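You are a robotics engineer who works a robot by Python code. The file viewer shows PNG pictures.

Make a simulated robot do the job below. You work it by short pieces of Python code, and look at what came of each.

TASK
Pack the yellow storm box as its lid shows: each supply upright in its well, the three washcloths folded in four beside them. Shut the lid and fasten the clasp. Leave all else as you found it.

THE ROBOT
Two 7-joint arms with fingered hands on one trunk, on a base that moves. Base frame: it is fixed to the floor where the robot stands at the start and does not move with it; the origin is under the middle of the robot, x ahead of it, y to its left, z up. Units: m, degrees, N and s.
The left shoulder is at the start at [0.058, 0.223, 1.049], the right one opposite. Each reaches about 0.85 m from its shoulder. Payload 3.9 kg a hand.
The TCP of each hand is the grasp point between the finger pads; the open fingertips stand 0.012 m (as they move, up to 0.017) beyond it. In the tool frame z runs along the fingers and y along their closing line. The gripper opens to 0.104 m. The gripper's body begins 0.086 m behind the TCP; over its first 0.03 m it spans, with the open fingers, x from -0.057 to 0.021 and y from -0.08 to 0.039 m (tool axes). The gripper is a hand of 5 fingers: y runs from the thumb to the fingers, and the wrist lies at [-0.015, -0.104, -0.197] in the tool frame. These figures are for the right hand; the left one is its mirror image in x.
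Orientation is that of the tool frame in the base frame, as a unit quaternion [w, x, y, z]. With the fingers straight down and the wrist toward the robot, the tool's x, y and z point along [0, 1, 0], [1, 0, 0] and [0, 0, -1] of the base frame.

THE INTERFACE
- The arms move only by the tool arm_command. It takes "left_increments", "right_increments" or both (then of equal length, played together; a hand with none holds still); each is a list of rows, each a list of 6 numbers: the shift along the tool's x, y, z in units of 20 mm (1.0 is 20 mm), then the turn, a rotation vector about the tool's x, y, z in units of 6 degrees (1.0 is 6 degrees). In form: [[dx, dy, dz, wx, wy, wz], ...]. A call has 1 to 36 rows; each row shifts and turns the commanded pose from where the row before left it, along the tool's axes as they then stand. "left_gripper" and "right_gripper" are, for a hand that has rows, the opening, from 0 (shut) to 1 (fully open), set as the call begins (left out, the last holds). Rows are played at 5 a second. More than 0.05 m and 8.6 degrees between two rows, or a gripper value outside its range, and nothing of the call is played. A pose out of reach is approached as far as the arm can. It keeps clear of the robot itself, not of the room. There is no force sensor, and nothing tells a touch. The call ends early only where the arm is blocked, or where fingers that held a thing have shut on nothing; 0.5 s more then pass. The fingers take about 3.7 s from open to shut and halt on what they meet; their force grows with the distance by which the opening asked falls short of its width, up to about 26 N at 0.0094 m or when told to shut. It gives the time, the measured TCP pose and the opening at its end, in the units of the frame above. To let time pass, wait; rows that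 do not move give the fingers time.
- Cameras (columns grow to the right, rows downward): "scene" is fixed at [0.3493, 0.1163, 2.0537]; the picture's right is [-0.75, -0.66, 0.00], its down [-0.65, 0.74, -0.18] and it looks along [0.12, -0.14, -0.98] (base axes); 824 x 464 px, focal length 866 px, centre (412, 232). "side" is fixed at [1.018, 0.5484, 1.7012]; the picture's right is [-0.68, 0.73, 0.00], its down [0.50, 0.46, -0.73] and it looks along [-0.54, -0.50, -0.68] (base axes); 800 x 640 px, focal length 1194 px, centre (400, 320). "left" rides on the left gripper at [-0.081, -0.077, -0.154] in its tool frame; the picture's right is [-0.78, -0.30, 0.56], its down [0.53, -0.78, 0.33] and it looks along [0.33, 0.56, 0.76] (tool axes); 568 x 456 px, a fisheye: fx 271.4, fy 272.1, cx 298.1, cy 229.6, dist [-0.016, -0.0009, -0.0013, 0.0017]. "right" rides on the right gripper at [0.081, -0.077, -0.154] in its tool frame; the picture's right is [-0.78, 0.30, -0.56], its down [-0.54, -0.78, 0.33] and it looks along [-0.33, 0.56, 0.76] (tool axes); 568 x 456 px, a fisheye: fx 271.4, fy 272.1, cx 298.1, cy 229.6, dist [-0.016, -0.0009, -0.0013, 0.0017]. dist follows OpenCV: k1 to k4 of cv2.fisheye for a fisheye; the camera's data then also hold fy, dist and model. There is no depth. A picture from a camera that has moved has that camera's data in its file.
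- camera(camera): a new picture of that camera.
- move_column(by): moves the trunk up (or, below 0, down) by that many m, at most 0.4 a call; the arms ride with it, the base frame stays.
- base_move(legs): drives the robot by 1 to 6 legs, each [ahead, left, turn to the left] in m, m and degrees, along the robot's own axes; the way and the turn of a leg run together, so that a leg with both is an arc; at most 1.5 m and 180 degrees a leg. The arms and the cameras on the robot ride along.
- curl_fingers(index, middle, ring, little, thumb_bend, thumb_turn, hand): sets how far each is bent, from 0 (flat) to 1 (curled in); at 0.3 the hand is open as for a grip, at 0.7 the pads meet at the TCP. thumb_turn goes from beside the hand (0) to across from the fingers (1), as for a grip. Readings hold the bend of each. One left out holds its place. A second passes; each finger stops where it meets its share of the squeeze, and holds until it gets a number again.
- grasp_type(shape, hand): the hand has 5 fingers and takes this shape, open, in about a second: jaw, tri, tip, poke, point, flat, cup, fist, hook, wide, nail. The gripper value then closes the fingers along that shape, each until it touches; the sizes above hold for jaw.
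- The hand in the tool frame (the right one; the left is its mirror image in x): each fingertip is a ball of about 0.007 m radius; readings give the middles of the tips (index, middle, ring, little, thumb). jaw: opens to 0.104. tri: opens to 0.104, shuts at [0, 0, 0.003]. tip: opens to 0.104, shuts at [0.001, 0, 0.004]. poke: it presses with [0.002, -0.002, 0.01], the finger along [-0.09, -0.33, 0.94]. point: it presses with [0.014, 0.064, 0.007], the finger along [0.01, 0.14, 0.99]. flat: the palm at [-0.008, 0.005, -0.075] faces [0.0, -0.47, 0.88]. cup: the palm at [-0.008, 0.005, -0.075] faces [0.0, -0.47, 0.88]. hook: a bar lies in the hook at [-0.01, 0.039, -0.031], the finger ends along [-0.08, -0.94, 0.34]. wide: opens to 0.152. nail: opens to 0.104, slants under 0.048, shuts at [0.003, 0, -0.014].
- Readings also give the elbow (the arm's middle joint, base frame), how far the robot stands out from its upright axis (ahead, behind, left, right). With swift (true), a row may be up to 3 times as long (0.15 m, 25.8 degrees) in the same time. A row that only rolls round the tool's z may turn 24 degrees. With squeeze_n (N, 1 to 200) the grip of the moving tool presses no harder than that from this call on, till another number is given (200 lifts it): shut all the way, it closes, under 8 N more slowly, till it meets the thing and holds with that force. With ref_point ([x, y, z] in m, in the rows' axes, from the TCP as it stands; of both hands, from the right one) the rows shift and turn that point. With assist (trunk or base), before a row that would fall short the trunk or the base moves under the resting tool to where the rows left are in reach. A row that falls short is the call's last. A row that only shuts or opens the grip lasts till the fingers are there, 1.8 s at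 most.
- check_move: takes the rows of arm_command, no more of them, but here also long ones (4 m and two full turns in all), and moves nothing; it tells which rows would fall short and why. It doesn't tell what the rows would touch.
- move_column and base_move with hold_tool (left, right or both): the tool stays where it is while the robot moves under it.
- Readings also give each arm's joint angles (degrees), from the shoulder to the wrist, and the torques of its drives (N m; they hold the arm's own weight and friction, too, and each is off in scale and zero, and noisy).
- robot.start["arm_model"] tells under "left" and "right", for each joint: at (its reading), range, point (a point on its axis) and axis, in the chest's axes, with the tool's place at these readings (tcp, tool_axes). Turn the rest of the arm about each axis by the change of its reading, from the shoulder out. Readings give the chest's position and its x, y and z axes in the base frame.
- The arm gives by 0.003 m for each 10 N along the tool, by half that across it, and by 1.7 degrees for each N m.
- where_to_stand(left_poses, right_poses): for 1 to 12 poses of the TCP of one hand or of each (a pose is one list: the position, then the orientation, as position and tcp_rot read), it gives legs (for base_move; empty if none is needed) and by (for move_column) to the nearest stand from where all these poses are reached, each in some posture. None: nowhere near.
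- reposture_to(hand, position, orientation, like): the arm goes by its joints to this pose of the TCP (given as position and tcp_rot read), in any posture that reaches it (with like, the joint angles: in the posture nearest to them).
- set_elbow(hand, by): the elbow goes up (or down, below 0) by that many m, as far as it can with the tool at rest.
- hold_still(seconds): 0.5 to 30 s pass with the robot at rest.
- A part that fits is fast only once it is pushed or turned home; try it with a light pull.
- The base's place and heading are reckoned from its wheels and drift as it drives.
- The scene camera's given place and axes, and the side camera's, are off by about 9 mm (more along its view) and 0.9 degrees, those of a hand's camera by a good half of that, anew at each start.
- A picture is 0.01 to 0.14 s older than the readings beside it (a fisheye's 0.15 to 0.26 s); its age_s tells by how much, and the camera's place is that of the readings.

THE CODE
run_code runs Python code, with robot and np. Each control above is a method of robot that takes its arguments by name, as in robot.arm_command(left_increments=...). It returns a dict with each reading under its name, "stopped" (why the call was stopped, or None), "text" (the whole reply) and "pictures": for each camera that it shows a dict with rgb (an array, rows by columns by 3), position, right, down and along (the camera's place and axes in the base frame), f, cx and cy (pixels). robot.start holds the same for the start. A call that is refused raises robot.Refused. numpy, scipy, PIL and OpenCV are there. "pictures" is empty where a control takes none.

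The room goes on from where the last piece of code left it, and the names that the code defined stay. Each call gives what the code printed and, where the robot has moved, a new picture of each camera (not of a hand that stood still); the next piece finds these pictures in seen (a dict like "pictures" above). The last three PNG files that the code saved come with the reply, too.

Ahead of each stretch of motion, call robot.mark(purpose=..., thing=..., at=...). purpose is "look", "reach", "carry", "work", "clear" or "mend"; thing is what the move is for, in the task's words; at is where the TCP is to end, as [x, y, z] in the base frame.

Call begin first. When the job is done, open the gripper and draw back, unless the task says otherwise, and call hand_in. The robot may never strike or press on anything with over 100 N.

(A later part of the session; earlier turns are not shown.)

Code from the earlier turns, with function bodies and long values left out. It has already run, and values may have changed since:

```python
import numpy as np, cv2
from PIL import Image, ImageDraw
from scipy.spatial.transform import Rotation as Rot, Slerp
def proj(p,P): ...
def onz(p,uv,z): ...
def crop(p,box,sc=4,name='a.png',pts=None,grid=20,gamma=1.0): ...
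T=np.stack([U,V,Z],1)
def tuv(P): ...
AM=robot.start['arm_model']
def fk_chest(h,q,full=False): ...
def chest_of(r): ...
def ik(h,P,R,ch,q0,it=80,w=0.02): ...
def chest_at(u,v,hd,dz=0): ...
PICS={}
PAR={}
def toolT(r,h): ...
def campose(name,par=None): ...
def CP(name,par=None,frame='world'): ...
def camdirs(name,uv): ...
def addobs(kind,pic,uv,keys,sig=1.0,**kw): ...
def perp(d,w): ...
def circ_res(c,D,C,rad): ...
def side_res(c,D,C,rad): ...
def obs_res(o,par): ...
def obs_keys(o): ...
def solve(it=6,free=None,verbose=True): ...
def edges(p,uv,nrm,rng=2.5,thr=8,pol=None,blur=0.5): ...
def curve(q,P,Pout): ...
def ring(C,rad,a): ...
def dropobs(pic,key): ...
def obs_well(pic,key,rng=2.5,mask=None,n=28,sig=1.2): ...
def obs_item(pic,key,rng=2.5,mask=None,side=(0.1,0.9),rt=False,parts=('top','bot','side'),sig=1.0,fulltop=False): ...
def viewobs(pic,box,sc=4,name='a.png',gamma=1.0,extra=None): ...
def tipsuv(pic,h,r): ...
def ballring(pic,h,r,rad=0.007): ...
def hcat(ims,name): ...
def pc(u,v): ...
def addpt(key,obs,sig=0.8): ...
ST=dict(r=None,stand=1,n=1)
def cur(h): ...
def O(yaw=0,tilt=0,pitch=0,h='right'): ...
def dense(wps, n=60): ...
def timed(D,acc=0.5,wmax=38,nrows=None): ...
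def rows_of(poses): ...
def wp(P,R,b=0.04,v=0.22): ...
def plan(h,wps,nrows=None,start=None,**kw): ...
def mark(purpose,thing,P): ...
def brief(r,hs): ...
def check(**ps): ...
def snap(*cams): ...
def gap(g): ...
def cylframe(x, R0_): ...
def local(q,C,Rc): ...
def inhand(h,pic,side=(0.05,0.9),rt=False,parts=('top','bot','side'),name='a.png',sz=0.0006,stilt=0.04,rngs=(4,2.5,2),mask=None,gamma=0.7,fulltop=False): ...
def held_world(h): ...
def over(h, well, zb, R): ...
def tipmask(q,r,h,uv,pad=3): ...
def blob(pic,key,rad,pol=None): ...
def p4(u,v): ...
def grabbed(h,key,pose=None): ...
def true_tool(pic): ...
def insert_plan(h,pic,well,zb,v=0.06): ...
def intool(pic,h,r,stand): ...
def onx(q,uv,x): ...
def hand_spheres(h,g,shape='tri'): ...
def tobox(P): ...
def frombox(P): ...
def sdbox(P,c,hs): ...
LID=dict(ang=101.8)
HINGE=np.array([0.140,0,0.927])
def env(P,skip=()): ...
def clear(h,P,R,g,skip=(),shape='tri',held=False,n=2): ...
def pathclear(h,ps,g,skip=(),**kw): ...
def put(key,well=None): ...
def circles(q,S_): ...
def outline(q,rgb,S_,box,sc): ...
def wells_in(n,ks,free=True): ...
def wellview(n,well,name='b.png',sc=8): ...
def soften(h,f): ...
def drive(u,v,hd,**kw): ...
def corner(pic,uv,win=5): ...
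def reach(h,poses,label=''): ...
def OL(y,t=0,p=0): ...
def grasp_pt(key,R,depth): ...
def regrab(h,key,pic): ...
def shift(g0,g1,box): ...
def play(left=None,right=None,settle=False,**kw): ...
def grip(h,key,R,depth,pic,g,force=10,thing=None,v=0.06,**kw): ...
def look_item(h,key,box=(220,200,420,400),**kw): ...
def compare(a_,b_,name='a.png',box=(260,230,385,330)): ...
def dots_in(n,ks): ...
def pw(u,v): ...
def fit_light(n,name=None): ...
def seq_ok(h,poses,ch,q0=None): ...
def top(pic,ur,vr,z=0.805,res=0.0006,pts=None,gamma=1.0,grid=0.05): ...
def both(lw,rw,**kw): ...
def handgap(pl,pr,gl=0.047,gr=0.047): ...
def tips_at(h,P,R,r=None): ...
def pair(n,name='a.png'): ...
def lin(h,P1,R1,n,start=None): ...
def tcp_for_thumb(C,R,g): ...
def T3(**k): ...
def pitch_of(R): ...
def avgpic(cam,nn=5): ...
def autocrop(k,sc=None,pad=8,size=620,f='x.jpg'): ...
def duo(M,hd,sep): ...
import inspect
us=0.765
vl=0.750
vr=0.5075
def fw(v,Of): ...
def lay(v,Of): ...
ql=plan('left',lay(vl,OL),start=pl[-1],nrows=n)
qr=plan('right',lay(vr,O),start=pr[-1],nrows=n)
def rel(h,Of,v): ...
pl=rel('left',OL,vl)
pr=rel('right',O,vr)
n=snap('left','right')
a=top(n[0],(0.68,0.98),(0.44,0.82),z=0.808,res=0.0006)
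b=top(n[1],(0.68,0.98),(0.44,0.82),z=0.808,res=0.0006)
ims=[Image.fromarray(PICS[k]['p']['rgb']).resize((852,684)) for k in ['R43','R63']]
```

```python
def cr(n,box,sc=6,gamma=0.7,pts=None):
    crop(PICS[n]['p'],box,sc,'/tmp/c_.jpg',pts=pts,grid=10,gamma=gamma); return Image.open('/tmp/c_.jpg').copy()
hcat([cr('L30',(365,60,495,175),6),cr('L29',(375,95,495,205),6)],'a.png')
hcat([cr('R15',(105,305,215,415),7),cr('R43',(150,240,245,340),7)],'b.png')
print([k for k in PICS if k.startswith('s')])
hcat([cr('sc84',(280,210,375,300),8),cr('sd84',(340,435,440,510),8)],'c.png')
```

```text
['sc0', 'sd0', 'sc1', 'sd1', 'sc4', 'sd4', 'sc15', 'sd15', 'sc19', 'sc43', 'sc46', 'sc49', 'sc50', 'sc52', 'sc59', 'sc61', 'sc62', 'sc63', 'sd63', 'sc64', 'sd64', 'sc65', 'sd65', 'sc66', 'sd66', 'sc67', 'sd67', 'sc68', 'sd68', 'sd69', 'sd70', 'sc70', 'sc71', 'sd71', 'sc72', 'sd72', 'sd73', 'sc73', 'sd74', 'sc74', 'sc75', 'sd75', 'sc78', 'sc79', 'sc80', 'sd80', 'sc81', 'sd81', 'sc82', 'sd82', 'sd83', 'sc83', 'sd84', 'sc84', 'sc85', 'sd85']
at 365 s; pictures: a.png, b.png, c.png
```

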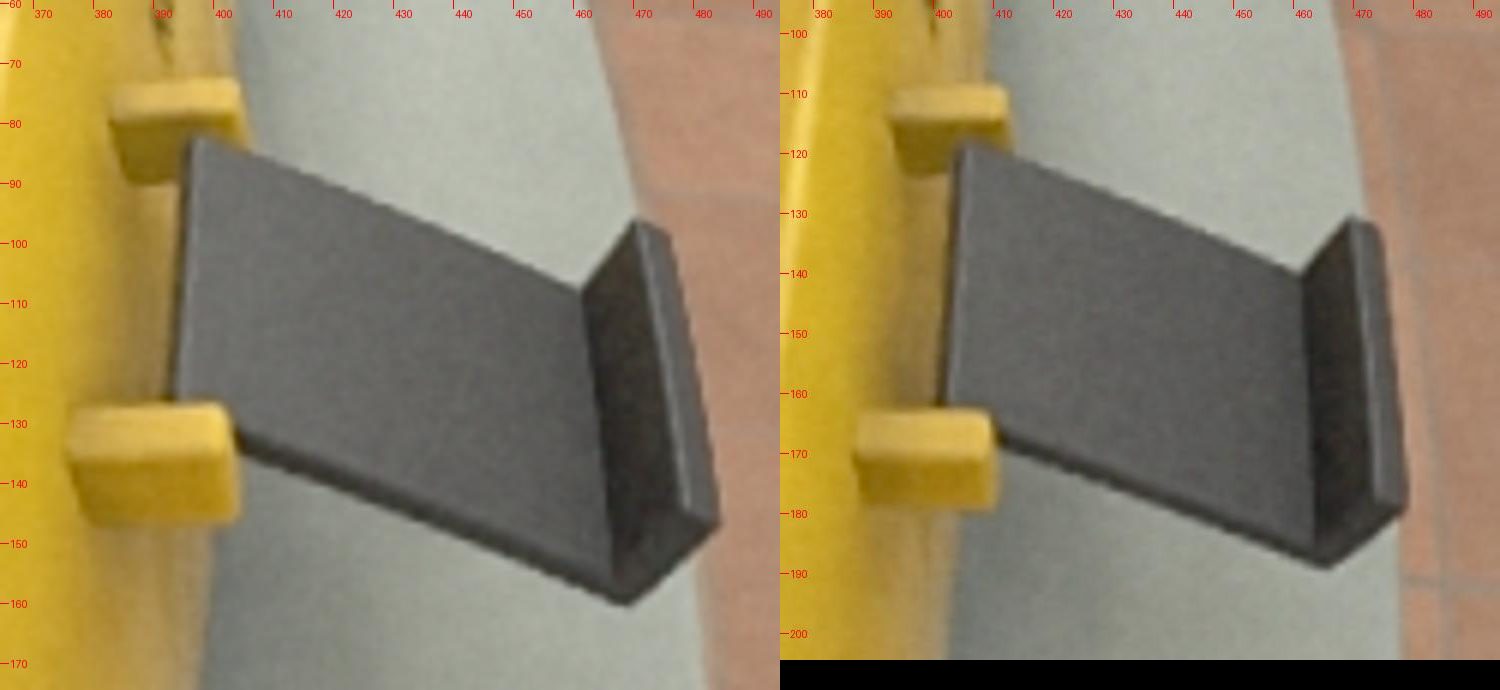

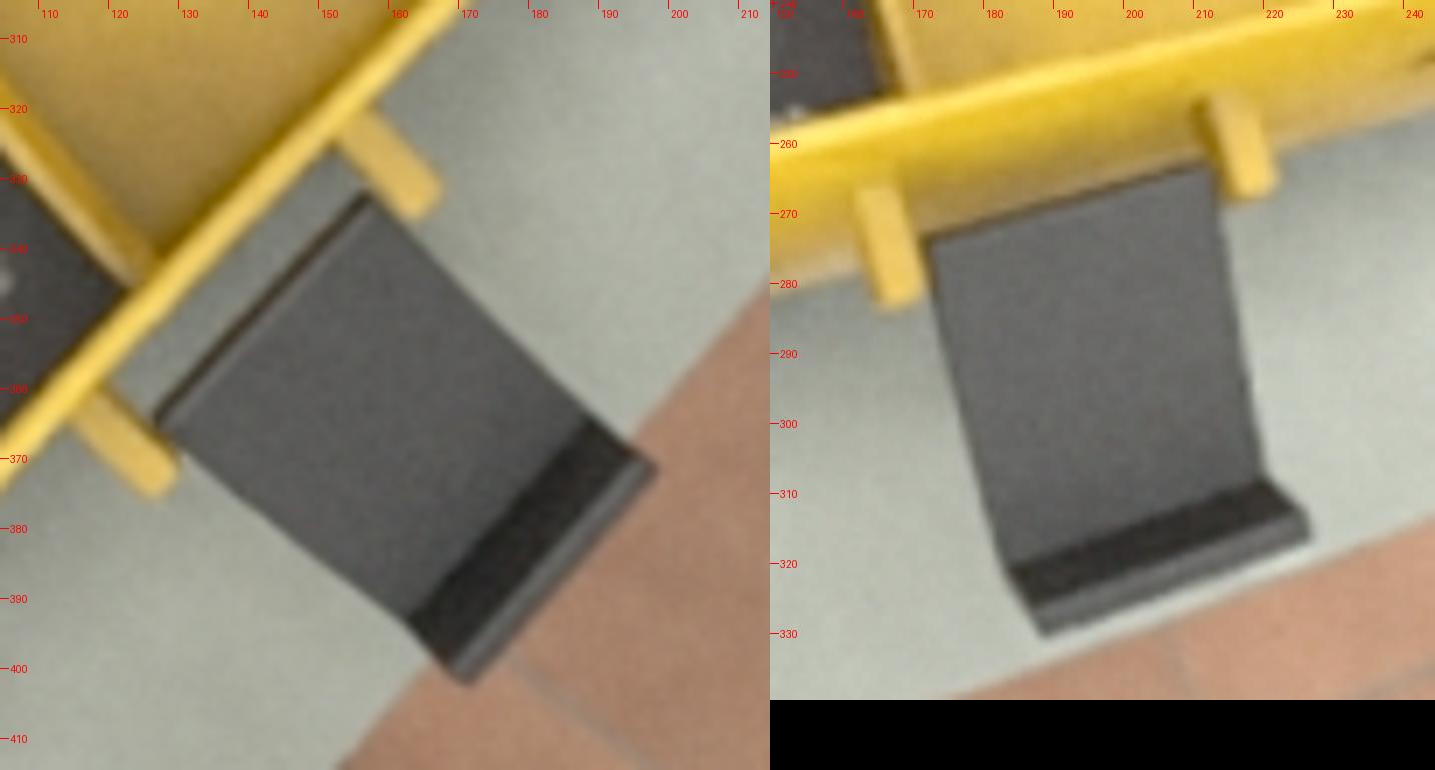

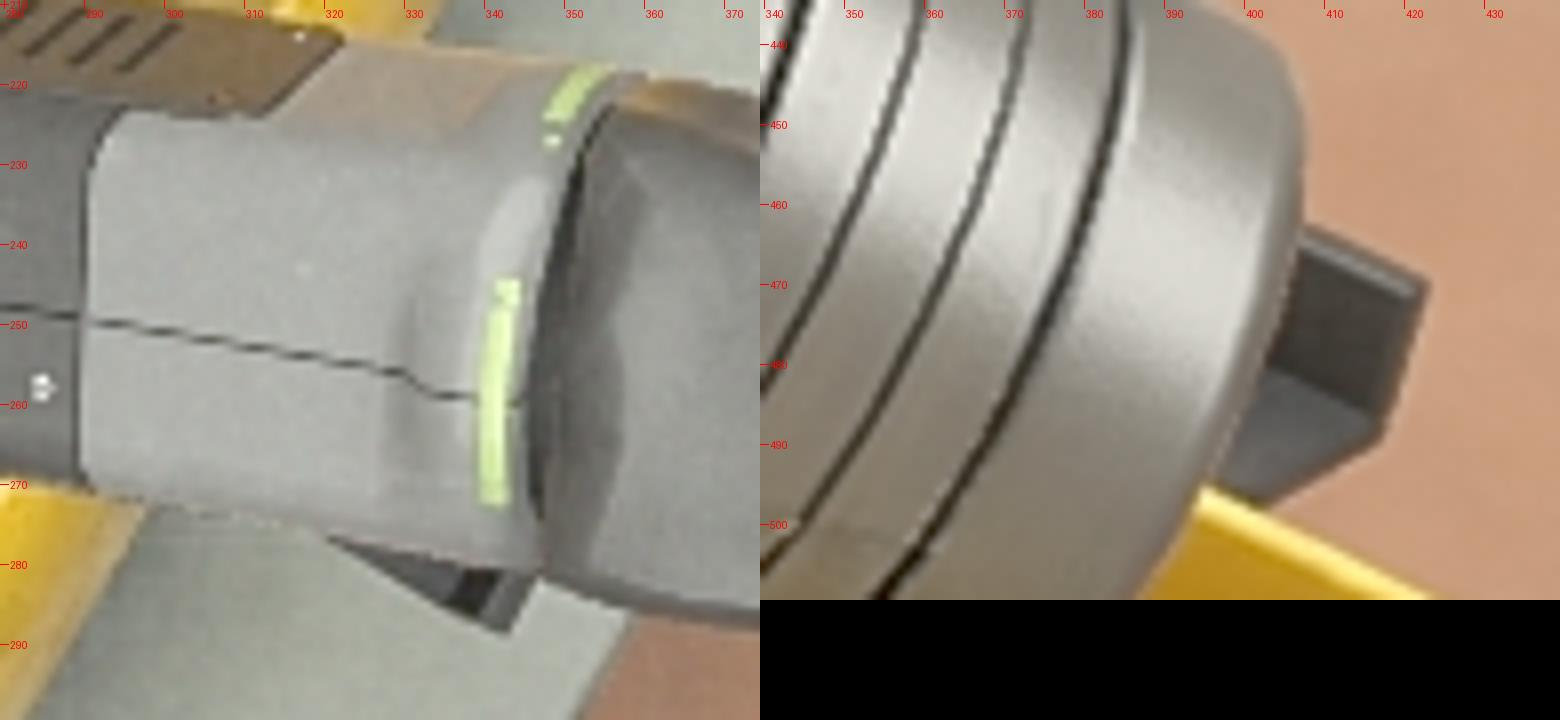

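```python
pts={
'rootR':dict(L30=(397,82.5),L29=(405,118.5),R15=(157.5,332.5),R43=(212.5,263)),
'rootL':dict(L30=(394,126),L29=(402.3,162),R15=(127.5,365.5),R43=(172,274)),
'kneeR':dict(L30=(461.3,108),L29=(461.3,140),R15=(188.7,364),R43=(220,308)),
'kneeL':dict(L30=(466.5,155),L29=(463.7,185),R15=(163,393.3),R43=(183.3,320.5)),
'lipoR':dict(L30=(476,99),L29=(474,132.5),R15=(198.3,371.3),R43=(227,316.5)),
'lipoL':dict(L30=(484.3,146.5),L29=(479,178.5),R15=(171.3,402.3),R43=(188.7,330.5)),
'lipiR':dict(L30=(470.7,95.7),L29=(469.7,130.7),R15=(195.5,369),R43=(225.7,312.5)),
'lugL':dict(L30=(401,131),L29=(408.5,166),R15=(128,373.5),R43=(168,283)),
'lugR':dict(L30=(404,75.5),L29=(412,112),R15=(166,334),R43=(219.5,267.5)),
}
for k,d in pts.items():
    res=T3(**d); P=res[0] if isinstance(res,tuple) else res
    print(k,res,'box',np.round(tobox(P),4))
```

```text
rootR (array([ 0.5752, -0.0576,  0.8885]), array([0.0005, 0.0012, 0.0019, 0.0012])) box [-0.1468 -0.0231  0.8885]
rootL (array([ 0.5738, -0.0072,  0.8904]), array([0.0006, 0.0011, 0.0023, 0.0015])) box [-0.1472  0.0273  0.8904]
kneeR (array([ 0.5237, -0.0577,  0.8609]), array([0.0013, 0.001 , 0.0024, 0.0005])) box [-0.1983 -0.0221  0.8609]
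kneeL (array([ 0.5228, -0.0084,  0.8605]), array([0.0015, 0.0012, 0.003 , 0.0007])) box [-0.1982  0.0272  0.8605]
lipoR (array([ 0.5114, -0.059 ,  0.8707]), array([0.0008, 0.001 , 0.002 , 0.0008])) box [-0.2106 -0.0232  0.8707]
lipoL (array([ 0.5106, -0.0084,  0.8717]), array([0.0011, 0.0009, 0.0021, 0.0009])) box [-0.2104  0.0274  0.8717]
lipiR (array([ 0.5161, -0.0584,  0.8738]), array([0.0006, 0.0009, 0.0018, 0.0009])) box [-0.2059 -0.0228  0.8738]
lugL (array([ 0.5674, -0.0008,  0.8926]), array([0.0014, 0.0013, 0.0018, 0.0011])) box [-0.1535  0.0338  0.8926]
lugR (array([ 0.5683, -0.0631,  0.8912]), array([0.0013, 0.0014, 0.0022, 0.0011])) box [-0.1538 -0.0285  0.8912]
at 365 s; pictures: none, as the robot has not moved
```

```python
def lidpt(r,y,t=0,ang=None):
    a=np.radians(LID['ang'] if ang is None else ang)
    d=np.array([-np.cos(a),0,np.sin(a)]); n=np.array([np.sin(a),0,np.cos(a)])
    return frombox(np.array(HINGE)+d*r+n*t+np.array([0,y,0]))
print(lidpt(0.28,0),lidpt(0.28,0.24),lidpt(0.28,0,0,0))
cand=[]
for k in PICS:
    try: p=CP(k)
    except Exception as e: continue
    H,W=PICS[k]['p']['rgb'].shape[:2]
    sc=[]
    for y in (-0.24,-0.1,0,0.1,0.24):
        P=lidpt(0.28,y); uv=np.ravel(proj(p,P))
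        d=P-np.array(p['position']); ca=d@np.array(p['along'])/np.linalg.norm(d)
        ok=(5<uv[0]<W-5) and (5<uv[1]<H-5) and ca>0.5
        sc.append(int(ok))
    if sum(sc): cand.append((k,sc,round(float(np.linalg.norm(lidpt(0.28,0)-p['position'])),2)))
print(cand)
```

```text
[ 0.9187 -0.0275  1.2011] [0.9138 0.2125 1.2011] [ 0.5815 -0.0344  0.927 ]
[('L0', [0, 0, 0, 0, 1], 0.49), ('R1', [1, 1, 1, 1, 1], 0.48), ('L37', [1, 0, 0, 0, 0], 0.33), ('R51', [1, 1, 1, 1, 1], 0.5), ('R52', [1, 1, 1, 1, 1], 0.5), ('R55', [0, 1, 1, 1, 1], 0.64), ('R59', [0, 0, 0, 1, 1], 0.51), ('R66', [1, 1, 1, 1, 0], 0.56), ('R90', [1, 1, 1, 1, 1], 0.64)]
at 365 s; pictures: none, as the robot has not moved
```

```python
def crl(k,sc=4,m=25,gamma=0.85):
    p=CP(k); uv=np.array([np.ravel(proj(p,lidpt(r,y))) for r in (0.2,0.3) for y in (-0.24,0,0.24)])
    H,W=PICS[k]['p']['rgb'].shape[:2]
    b=(int(max(0,uv[:,0].min()-m)),int(max(0,uv[:,1].min()-m)),int(min(W,uv[:,0].max()+m)),int(min(H,uv[:,1].max()+m)))
    return cr(k,b,sc,gamma)
hcat([crl('R1'),crl('R51')],'a.png')
hcat([crl('R66'),crl('R90',5)],'b.png')
hcat([Image.fromarray(PICS[k]['p']['rgb']).resize((852,684)) for k in ['R1','L0']],'c.png')
```

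```text
at 365 s; pictures: a.png, b.png, c.png
```

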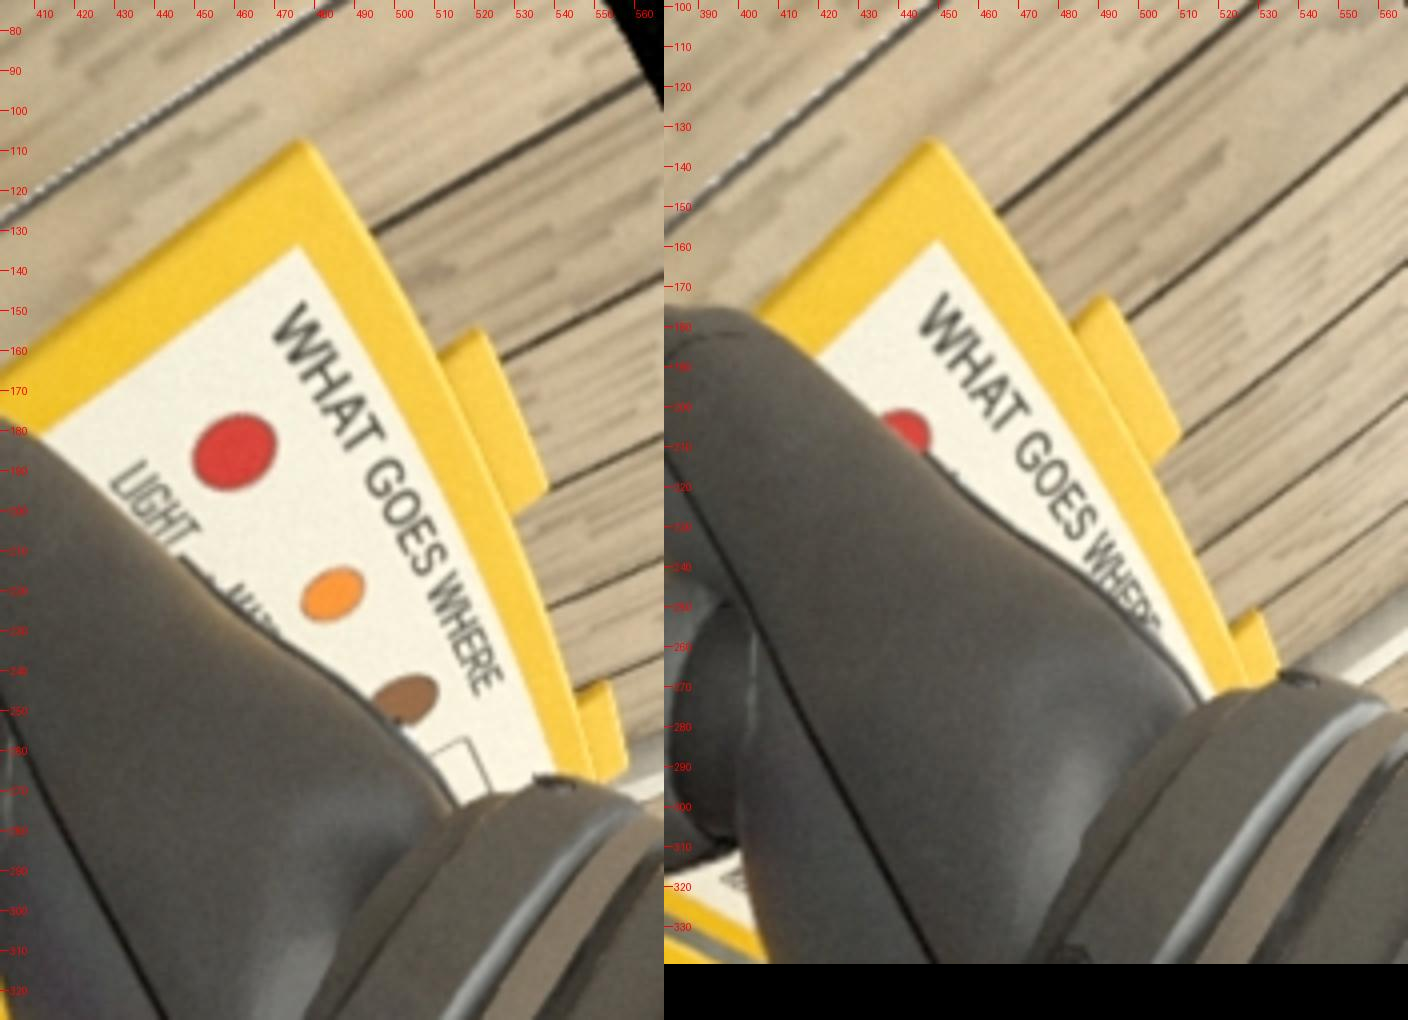

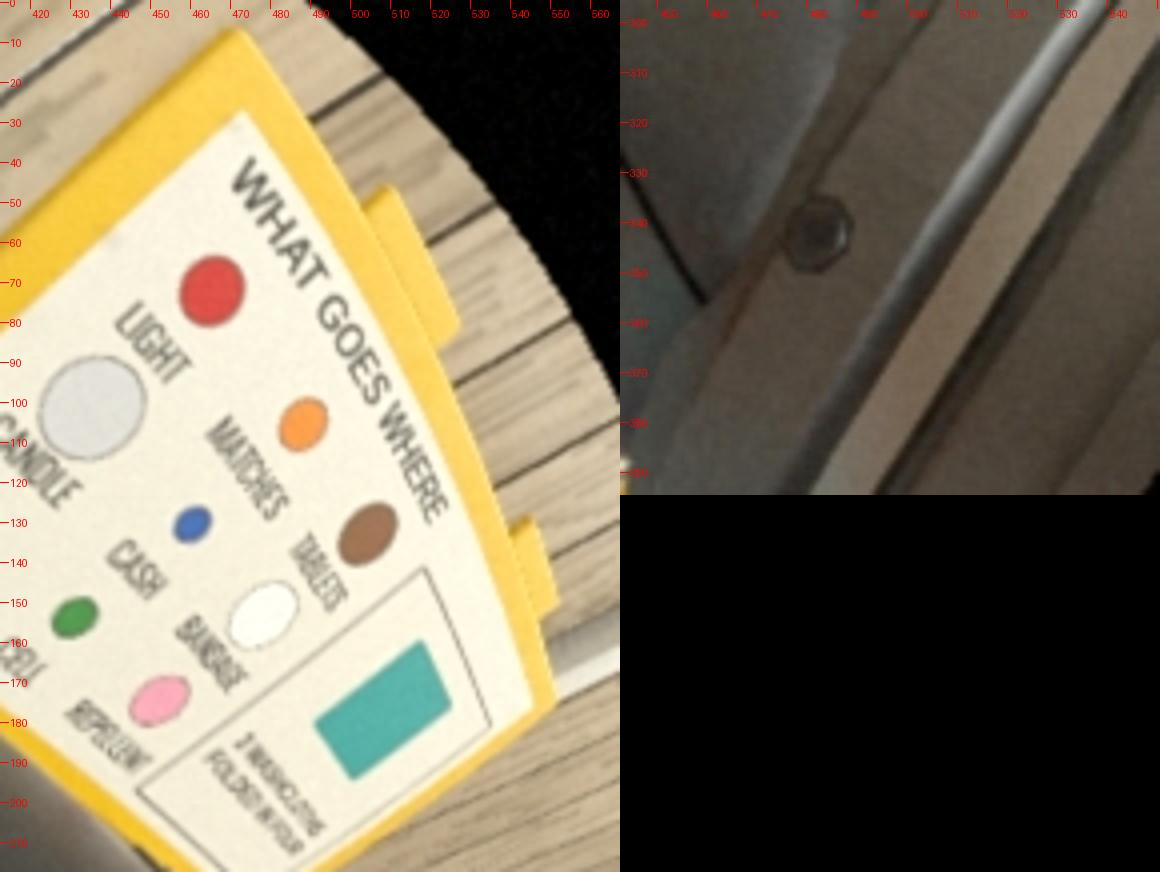

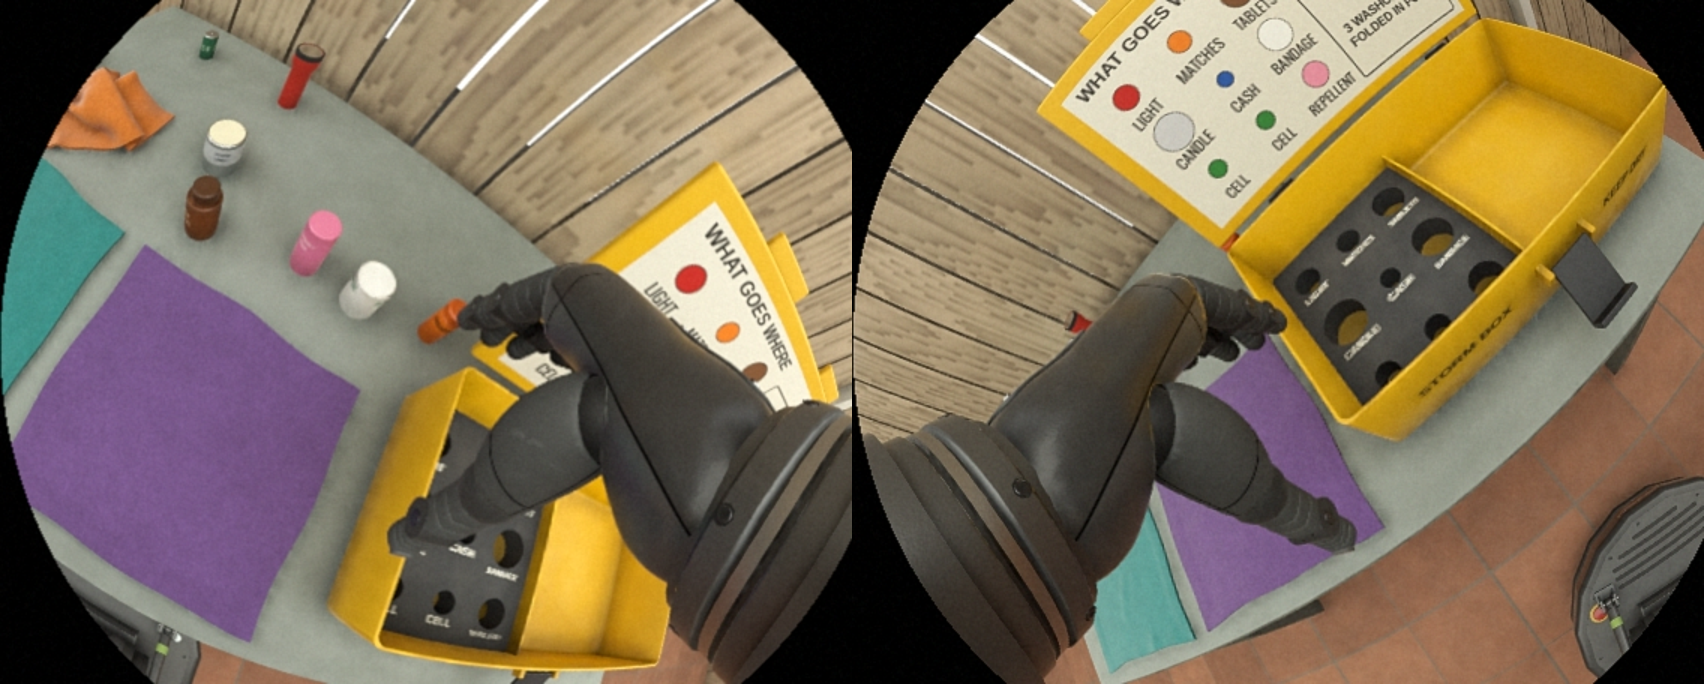

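```python
def lidc(P,ang=None):
    a=np.radians(LID['ang'] if ang is None else ang)
    d=np.array([-np.cos(a),0,np.sin(a)]); n=np.array([np.sin(a),0,np.cos(a)])
    q=tobox(P)-np.array(HINGE); return np.round([q@d,q[1],q@n],4)
pts={'cornL':dict(R1=(477.5,107),R51=(448.5,133),R66=(472,6)),
'labL':dict(R1=(476,133.5),R51=(450,158.3),R66=(473,27)),
'tabLa':dict(R1=(522,154.5),R51=(492,172),R66=(510,46)),
'tabLb':dict(R1=(538.7,194),R51=(511,207.5),R66=(528,81)),
'tabRa':dict(R1=(553.5,242.5),R51=(529,250.7),R66=(545.3,128)),
'tabLbase':dict(R1=(529.5,201.5),R51=(503.5,216),R66=(521.5,88)),
}
for k,d in pts.items():
    P,e=T3(**d); print(k,np.round(P,4),np.round(e,4),'lid r,y,t',lidc(P))
print([ (k,lidc(v[:3])) for k,v in PAR.items() if k.startswith('dot')])
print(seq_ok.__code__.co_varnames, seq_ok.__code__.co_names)
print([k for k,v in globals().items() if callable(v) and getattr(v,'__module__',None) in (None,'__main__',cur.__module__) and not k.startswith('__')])
```

```text
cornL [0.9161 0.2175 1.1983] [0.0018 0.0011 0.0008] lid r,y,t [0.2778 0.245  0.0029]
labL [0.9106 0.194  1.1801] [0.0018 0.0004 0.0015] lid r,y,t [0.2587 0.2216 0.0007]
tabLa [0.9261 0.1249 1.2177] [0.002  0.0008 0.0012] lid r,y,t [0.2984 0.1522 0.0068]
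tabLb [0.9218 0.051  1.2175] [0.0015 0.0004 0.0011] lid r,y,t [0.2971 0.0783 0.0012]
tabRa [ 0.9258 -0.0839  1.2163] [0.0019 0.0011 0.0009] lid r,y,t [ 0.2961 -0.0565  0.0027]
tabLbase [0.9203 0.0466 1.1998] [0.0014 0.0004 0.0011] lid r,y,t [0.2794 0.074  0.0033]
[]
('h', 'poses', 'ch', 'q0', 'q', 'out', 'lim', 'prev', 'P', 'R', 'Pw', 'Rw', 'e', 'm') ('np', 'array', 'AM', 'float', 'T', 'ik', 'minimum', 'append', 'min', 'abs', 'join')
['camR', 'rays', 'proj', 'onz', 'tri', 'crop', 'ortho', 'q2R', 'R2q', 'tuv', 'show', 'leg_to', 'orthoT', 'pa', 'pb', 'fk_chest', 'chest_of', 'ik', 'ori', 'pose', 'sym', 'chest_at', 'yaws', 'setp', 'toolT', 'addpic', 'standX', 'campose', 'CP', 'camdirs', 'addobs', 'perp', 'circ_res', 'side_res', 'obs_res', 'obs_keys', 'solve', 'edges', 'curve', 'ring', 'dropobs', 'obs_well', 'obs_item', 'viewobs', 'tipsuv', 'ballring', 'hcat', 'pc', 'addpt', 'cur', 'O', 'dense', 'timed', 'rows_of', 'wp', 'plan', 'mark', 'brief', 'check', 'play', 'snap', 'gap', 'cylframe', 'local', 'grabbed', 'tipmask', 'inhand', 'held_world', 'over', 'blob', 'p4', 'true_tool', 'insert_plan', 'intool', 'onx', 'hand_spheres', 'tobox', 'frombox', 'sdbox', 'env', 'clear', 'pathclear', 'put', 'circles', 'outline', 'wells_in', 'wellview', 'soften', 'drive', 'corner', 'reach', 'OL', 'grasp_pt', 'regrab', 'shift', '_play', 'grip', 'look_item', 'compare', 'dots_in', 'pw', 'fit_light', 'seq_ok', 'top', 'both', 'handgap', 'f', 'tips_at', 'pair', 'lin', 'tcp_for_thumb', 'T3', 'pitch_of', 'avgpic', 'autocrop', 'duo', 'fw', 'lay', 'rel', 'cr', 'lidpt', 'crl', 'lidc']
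at 365 s; pictures: none, as the robot has not moved
```

```python
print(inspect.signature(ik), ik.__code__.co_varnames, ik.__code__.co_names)
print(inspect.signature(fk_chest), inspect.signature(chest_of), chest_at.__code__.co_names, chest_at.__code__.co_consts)
print(robot.start['arm_model']['left'])
print(seq_ok('left',[(np.array([0.92,0.085,1.195]),OL(0,0,35)),(np.array([0.585,0.085,0.93]),OL(0,0,50))],chest_at(0.15,0.05,0,0.1)))
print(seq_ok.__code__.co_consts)
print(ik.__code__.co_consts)
print(chest_at(0.15,0.05,0,0.1))
```

```text
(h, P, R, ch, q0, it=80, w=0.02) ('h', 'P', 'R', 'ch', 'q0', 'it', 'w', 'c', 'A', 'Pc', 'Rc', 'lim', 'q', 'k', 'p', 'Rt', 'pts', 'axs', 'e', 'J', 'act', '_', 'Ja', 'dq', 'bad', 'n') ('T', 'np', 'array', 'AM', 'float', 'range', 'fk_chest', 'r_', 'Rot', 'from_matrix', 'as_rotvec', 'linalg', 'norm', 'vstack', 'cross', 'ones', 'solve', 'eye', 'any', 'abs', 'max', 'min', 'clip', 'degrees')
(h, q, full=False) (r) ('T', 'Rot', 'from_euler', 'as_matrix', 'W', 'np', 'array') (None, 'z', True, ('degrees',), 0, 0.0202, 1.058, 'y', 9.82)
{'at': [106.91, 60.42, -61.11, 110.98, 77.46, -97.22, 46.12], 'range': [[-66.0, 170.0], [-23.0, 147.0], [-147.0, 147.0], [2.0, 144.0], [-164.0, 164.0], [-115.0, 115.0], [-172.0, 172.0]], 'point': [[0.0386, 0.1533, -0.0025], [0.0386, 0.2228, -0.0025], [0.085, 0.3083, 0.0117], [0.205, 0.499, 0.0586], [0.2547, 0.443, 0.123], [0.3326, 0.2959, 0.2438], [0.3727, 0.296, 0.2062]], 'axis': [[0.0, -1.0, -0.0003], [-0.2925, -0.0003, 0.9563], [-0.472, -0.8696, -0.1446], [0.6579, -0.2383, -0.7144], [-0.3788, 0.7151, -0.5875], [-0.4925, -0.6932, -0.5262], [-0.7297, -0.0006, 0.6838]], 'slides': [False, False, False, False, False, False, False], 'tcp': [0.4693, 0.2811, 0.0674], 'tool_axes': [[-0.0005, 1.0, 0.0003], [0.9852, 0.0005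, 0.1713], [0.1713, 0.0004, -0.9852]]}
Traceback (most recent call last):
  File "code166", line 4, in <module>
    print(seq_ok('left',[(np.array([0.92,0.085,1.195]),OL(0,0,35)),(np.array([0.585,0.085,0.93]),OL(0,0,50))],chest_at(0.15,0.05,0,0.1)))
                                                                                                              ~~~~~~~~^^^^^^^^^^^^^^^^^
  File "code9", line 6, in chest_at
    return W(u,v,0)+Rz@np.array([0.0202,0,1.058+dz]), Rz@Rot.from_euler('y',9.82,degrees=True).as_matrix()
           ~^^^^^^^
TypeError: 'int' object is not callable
at 365 s; pictures: none, as the robot has not moved
```

```python
import dis,types
def gl(code):
    s={i.argval for i in dis.get_instructions(code) if i.opname in('LOAD_GLOBAL',)}
    for c in code.co_consts:
        if isinstance(c,types.CodeType): s|=gl(c)
    return s
use={}
for k_,v_ in list(globals().items()):
    if isinstance(v_,types.FunctionType) and v_.__globals__ is globals():
        for g_ in gl(v_.__code__): use.setdefault(g_,[]).append(k_)
for g_ in ['H','W','pts','res','sc','d','p','rel','lay','fw','cr','cand','a','b','f','t','n','e','k','P','us','vl','vr','PL','PR','pl','pr','ql','qr','ok','uv','ca','y','ims','r']:
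    if g_ in use: print(g_,use[g_])
print(T, tuv([1,0,0]))
```

```text
W ['chest_at', 'yaws']
cr ['crl']
us ['fw', 'lay']
[[ 0.9816 -0.1908  0.    ]
 [ 0.1908  0.9816  0.    ]
 [ 0.      0.      1.    ]] [ 0.9816 -0.1908  0.    ]
at 365 s; pictures: none, as the robot has not moved
```

```python
def W(u,v,z): return T@np.array([u,v,z],float)
ch=chest_at(0.15,0.05,0,0.1)
print(seq_ok('left',[(np.array([0.92,0.085,1.195]),OL(0,0,35)),(np.array([0.585,0.085,0.93]),OL(0,0,50))],ch))
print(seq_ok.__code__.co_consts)
q0=np.array(ST['r']['left_joint angles'])
print(ik('left',T@np.array([0.92,0.085,1.195]),T@OL(0,0,35),ch,q0))
print(fk_chest('left',q0,True))
```

```text
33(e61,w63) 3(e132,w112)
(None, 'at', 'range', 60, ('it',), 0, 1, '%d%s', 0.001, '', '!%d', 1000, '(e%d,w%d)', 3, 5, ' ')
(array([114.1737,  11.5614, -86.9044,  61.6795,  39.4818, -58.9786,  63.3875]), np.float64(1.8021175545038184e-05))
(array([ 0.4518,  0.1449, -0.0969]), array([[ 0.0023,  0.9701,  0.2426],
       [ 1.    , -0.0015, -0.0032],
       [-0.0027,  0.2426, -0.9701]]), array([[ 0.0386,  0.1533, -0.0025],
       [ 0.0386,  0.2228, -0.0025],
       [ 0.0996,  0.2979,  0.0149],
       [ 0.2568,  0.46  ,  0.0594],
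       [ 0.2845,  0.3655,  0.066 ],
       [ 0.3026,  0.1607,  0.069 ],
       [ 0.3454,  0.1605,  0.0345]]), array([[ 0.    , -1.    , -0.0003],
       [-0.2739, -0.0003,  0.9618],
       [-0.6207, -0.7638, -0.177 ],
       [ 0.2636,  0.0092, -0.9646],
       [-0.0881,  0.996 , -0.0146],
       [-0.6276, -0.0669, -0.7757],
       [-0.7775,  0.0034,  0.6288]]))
at 365 s; pictures: none, as the robot has not moved
```

```python
from scipy.optimize import least_squares
import time
def best_q(h,P,R,ch,q0,m0=25):
    c,A=ch; Pc=A.T@(T@np.array(P)-c); Rc=A.T@T@R
    lim=np.array(AM[h]['range'],float)
    q,e=ik(h,T@np.array(P),T@R,ch,np.array(q0,float),it=40)
    def rs(q):
        p,Rt=fk_chest(h,q)[:2]
        m=np.minimum(q-lim[:,0],lim[:,1]-q)
        return np.r_[(p-Pc)*3000,Rot.from_matrix(Rt@Rc.T).as_rotvec()*600,np.maximum(0,m0-m)*0.15,(q-q0)*0.004]
    s=least_squares(rs,np.clip(q,lim[:,0]+.01,lim[:,1]-.01),bounds=(lim[:,0],lim[:,1]),max_nfev=25)
    q=s.x; m=np.minimum(q-lim[:,0],lim[:,1]-q); err=np.linalg.norm(s.fun[:3])/3000
    return q,m.min(),int(m.argmin())+1,err
qL=np.array([107,35,-85,100,55,-75,65.]); qR=np.array([118,30,-105,100,-115,70,-95.])
def rep(h,poses,ch,q0):
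    out=[];q=q0
    for P,R in poses:
        q,m,j,err=best_q(h,P,R,ch,q); out.append('%3d(J%d e%d)%s'%(m,j,q[3],'!%d'%(err*1000) if err>0.002 else ''))
    return ' '.join(out)
t0=time.time()
for (u,v) in [(0.08,0.0),(0.08,0.1),(0.12,0.0),(0.12,0.1),(0.12,-0.08)]:
  for dz in (0.0,0.12):
    ch=chest_at(u,v,0,dz)
    print((u,v,dz),'lid',rep('left',[([0.92,0.085,1.195],OL(0,0,40)),([0.70,0.085,1.17],OL(-10,0,45)),([0.585,0.085,0.93],OL(-25,0,50))],ch,qL),
      '| clasp',rep('right',[([0.555,-0.02,0.89],O(25,0,50)),([0.60,-0.02,0.965],O(25,0,35))],ch,qR),
      '| cloth',rep('right',[([0.715,-0.055,1.13],O(-90)),([0.715,-0.06,0.88],O(-90)),([0.715,-0.2,0.885],O(-90,0,3))],ch,np.array([110,20,-100,80,-90,90,-30.])))
print(time.time()-t0)
```

```text
(0.08, 0.0, 0.0) lid   7(J4 e9)  37(J4 e106)   6(J4 e137) | clasp   0(J3 e137)!20   6(J5 e129) | cloth   0(J6 e9)!24   7(J2 e25)  14(J6 e54)
(0.08, 0.0, 0.12) lid  32(J2 e44)  28(J4 e115)  17(J4 e126) | clasp   0(J3 e124)!33   0(J5 e123)!8 | cloth   0(J6 e7)!6   4(J2 e16)  20(J6 e50)
(0.08, 0.1, 0.0) lid   5(J4 e7)!17  42(J6 e98)  12(J4 e131) | clasp   0(J5 e140)  11(J4 e132) | cloth   0(J6 e10)!8  15(J6 e50)  17(J6 e60)
(0.08, 0.1, 0.12) lid  12(J2 e21)  36(J4 e107)  23(J4 e120) | clasp   0(J5 e125)!2   3(J5 e129) | cloth   6(J6 e37)  21(J6 e46)  23(J6 e57)
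(0.12, 0.0, 0.0) lid  33(J2 e46)  29(J4 e114)   0(J4 e143)!3 | clasp   0(J3 e143)!17   5(J5 e136) | cloth   0(J6 e23)!10  11(J6 e50)  15(J6 e69)
(0.12, 0.0, 0.12) lid  40(J2 e62)  20(J4 e123)  11(J4 e132) | clasp   0(J5 e130)!32   0(J3 e132)!12 | cloth   1(J6 e37)  14(J2 e46)  20(J6 e66)
(0.12, 0.1, 0.0) lid  14(J2 e24)  37(J4 e106)   5(J4 e138) | clasp   0(J4 e143)!11   3(J4 e140) | cloth   0(J6 e32)  16(J6 e66)  16(J6 e75)
(0.12, 0.1, 0.12) lid  24(J2 e48)  28(J4 e115)  16(J4 e127) | clasp   0(J5 e130)!4   1(J5 e137) | cloth   8(J6 e57)  21(J6 e63)  22(J6 e72)
(0.12, -0.08, 0.0) lid  43(J2 e51)  27(J4 e116)   0(J4 e143) | clasp   0(J2 e134)   9(J5 e128) | cloth   0(J2 e22)!28   0(J2 e22)  13(J6 e59)
(0.12, -0.08, 0.12) lid  50(J2 e66)  17(J4 e126)  11(J4 e132) | clasp   0(J2 e121)!17   0(J5 e124)!2 | cloth   0(J6 e24)!11   0(J2 e21)!3  14(J6 e56)
2.1631643772125244
at 365 s; pictures: none, as the robot has not moved
```

```python
qR2=np.array([30,25,-30,100,-90,20,-90.]); qL2=np.array([30,25,-30,100,60,-30,60.])
for (u,v) in [(0.08,-0.1),(0.08,0.0),(0.08,0.1),(0.11,0.0),(0.11,0.1),(0.11,0.15)]:
  for dz in (0.06,0.14):
    ch=chest_at(u,v,0,dz)
    print((u,v,dz),'Llid',rep('left',[([0.92,0.085,1.195],OL(0,0,40)),([0.585,0.085,0.93],OL(-25,0,50))],ch,qL),
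      '| Lclasp',rep('left',[([0.555,-0.045,0.89],OL(-25,0,50)),([0.60,-0.05,0.965],OL(-25,0,35))],ch,qL),
      '| Rclasp low',rep('right',[([0.555,-0.02,0.89],O(10,0,50)),([0.60,-0.02,0.965],O(10,0,35))],ch,qR2),
      '| Rpress',rep('right',[([0.70,-0.17,0.95],O(10,0,10))],ch,qR))
ch=chest_at(0.1,0.1,0,0.1)
for h,P,R,q0 in [('left',[0.555,-0.045,0.89],OL(-25,0,50),qL),('left',[0.585,0.085,0.93],OL(-25,0,50),qL),('right',[0.555,-0.02,0.89],O(10,0,50),qR2),('right',[0.555,-0.02,0.89],O(10,0,50),qR)]:
    q,m,j,e=best_q(h,P,R,ch,q0); el=fk_chest(h,q,True)[2]; print(h,np.round(q),m,np.round(tuv(ch[0]+ch[1]@el[3]),2),np.round(tuv(ch[0]+ch[1]@el[5]),2))
```

```text
(0.08, -0.1, 0.06) Llid  41(J4 e43)  12(J4 e131) | Lclasp  11(J4 e132)  13(J4 e130) | Rclasp low   0(J5 e120)!37  10(J5 e115) | Rpress  39(J3 e97)
(0.08, -0.1, 0.14) Llid  45(J2 e52)  21(J4 e122) | Lclasp  22(J4 e121)  17(J4 e126) | Rclasp low   0(J5 e109)!34   6(J5 e111) | Rpress  29(J5 e96)
(0.08, 0.0, 0.06) Llid  28(J2 e35)  11(J4 e132) | Lclasp  18(J4 e125)  21(J4 e122) | Rclasp low   0(J5 e130)!28   4(J5 e128) | Rpress  37(J3 e101)
(0.08, 0.0, 0.14) Llid  33(J2 e46)  20(J4 e123) | Lclasp  29(J4 e114)  25(J4 e118) | Rclasp low   0(J5 e118)!27   0(J5 e123)!22 | Rpress  30(J5 e100)
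(0.08, 0.1, 0.06) Llid   5(J4 e7)!5  16(J4 e127) | Lclasp  30(J2 e111)  30(J2 e108) | Rclasp low   0(J7 e135)!16   0(J5 e134)!4 | Rpress  37(J7 e99)
(0.08, 0.1, 0.14) Llid  14(J2 e25)  25(J4 e118) | Lclasp  29(J2 e101)  30(J2 e104) | Rclasp low   0(J7 e123)!16   0(J7 e129)!11 | Rpress  31(J3 e98)
(0.11, 0.0, 0.06) Llid  35(J2 e51)   5(J4 e138) | Lclasp  14(J4 e129)  16(J4 e127) | Rclasp low   0(J5 e134)!31   5(J5 e133) | Rpress  35(J4 e108)
(0.11, 0.0, 0.14) Llid  39(J2 e59)  15(J4 e128) | Lclasp  25(J4 e118)  20(J4 e123) | Rclasp low   0(J5 e122)!29   0(J7 e128)!24 | Rpress  27(J5 e107)
(0.11, 0.1, 0.06) Llid  18(J2 e34)  11(J4 e132) | Lclasp  24(J6 e115)  30(J2 e113) | Rclasp low   0(J7 e140)!17   0(J5 e140)!4 | Rpress  36(J3 e106)
(0.11, 0.1, 0.14) Llid  22(J2 e45)  21(J4 e122) | Lclasp  28(J2 e105)  29(J2 e109) | Rclasp low   0(J7 e127)!18   0(J7 e134)!12 | Rpress  30(J3 e105)
(0.11, 0.15, 0.06) Llid   1(J2 e8)  17(J4 e126) | Lclasp  21(J2 e107)  21(J2 e104) | Rclasp low   0(J7 e140)!10   0(J5 e141)!2 | Rpress  29(J7 e103)
(0.11, 0.15, 0.14) Llid  12(J2 e32)  25(J4 e118) | Lclasp  21(J2 e97)  22(J2 e100) | Rclasp low   0(J7 e128)!12   0(J5 e136)!5 | Rpress  29(J3 e102)
left [  78.    6. -112.  110.  -28.  -87.  104.] 28.274634231896883 [0.46 0.34 1.02] [0.36 0.06 0.94]
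left [  75.   34. -102.  126.  -32.  -72.   97.] 17.56502957955456 [0.41 0.49 1.03] [0.39 0.19 0.98]
right [  -6.   20.   -9.  133. -164.   27. -172.] 1.1709744285326451e-11 [ 0.09 -0.23  0.85] [ 0.36 -0.13  0.94]
right [ 114.    2. -147.  135. -164.  114.  -27.] 2.842170943040401e-14 [ 0.48 -0.12  1.21] [0.34 0.01 0.98]
at 365 s; pictures: none, as the robot has not moved
```

```python
print('left wall',onz(CP('L94'),(243,350),0.0),onz(CP('L94'),(180,385),0.0))
PC=np.array([0.8175,0.632,0.8155])
lw=[wp([0.74,0.83,0.93],OL(0,0,6),0.04,0.22),wp([0.73,0.905,0.96],OL(0,0,10),0,0.22)]
rw=[wp([0.80,0.55,0.90],O(-45,0,2),0.04,0.22),wp([PC[0],PC[1],0.865],O(-90),0,0.15)]
pr=plan('right',rw); pl=plan('left',lw,nrows=min(8,len(pr)-1)); pl=pl+[pl[-1]]*(len(pr)-len(pl))
print(len(pl),len(pr),handgap(pl,pr))
dn=plan('right',[wp(PC,O(-90),0,0.12)],start=pr[-1])
upp=plan('right',[wp([PC[0],PC[1],1.0],O(-90),0,0.16)],start=dn[-1])
t=check(left=pl+[pl[-1]]*(len(dn)+len(upp)-2),right=pr+dn[1:]+upp[1:])
```

```text
left wall [1.2428 1.7585 0.    ] [1.1712 2.5159 0.    ]
hand gap mm [ 34.  35.  41.  61.  90. 123. 141. 144. 140. 131. 126. 124. 125. 115. 112.]
15 15 None
check: every row is in reach
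left fingertips at the last pose, as now bent (base frame): [[0.572, 1.034, 0.961], [0.57, 1.052, 0.961], [0.521, 1.058, 1.013], [0.516, 1.068, 1.019], [0.513, 1.031, 0.952]]
right fingertips at the last pose, as now bent (base frame): [[0.696, 0.755, 0.996], [0.678, 0.751, 0.996], [0.655, 0.787, 1.055], [0.644, 0.786, 1.062], [0.674, 0.819, 0.997]]
at 365 s; pictures: scene, side
```

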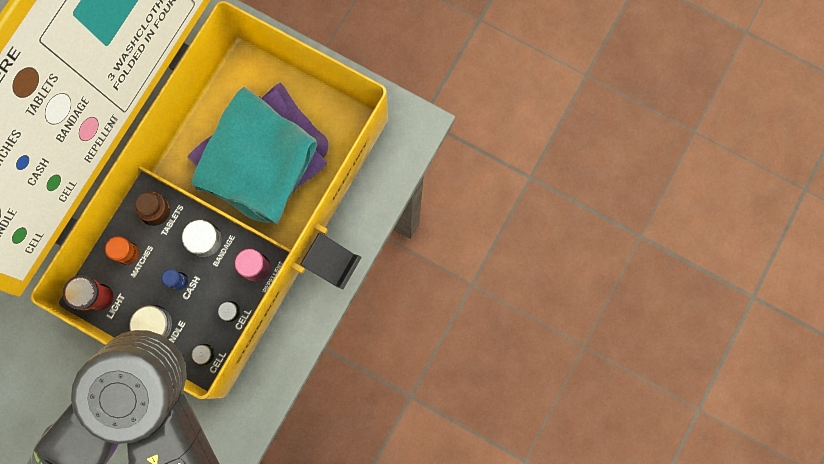

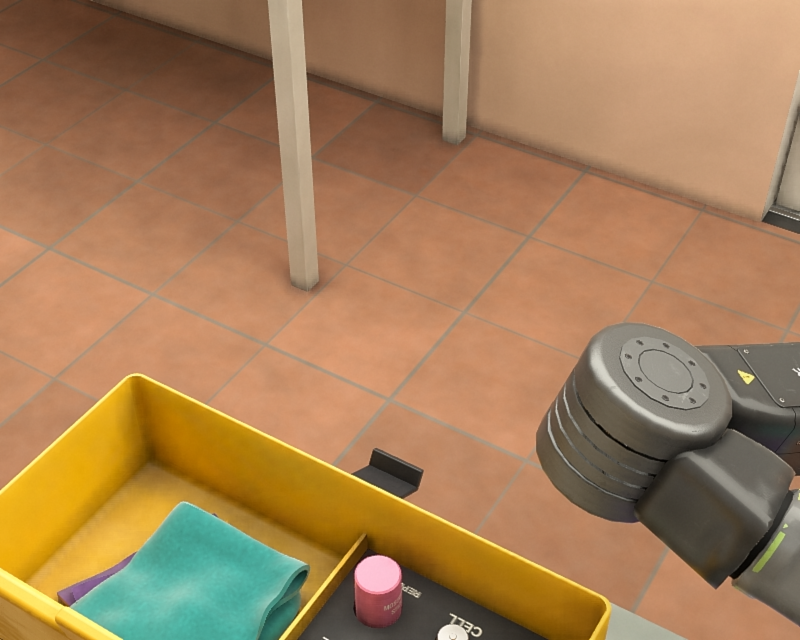

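```python
mark('reach','orange washcloth',pr[-1][0])
r=play(left=pl,right=pr,settle=True)
n=snap('left','right'); pair(n,'a.png')
a=top(n[0],(0.68,0.98),(0.44,0.82),z=0.808,res=0.0006)
b=top(n[1],(0.68,0.98),(0.44,0.82),z=0.808,res=0.0006)
hcat([a,b],'b.png')
```

```text
t 368.6 stopped None chest z 1.057
 left [0.7297 0.9056 0.9599] y [0.985 0.001 0.172] z [ 0.172  0.005 -0.985] gap 0.0456 J [111.8, 84.0, -80.9, 138.6, 67.7, -76.4, 57.1] elbow [0.41 1.16 1.06]
 right [0.8176 0.6325 0.8654] y [ 0.003 -1.    -0.004] z [ 0.004  0.004 -1.   ] gap 0.0524 J [110.6, -10.6, -104.5, 61.2, -86.7, 115.0, -23.4] elbow [0.68 0.47 1.1 ]
pics ['L97', 'R97']
at 369 s; pictures: scene, right, left, side, a.png, b.png
```

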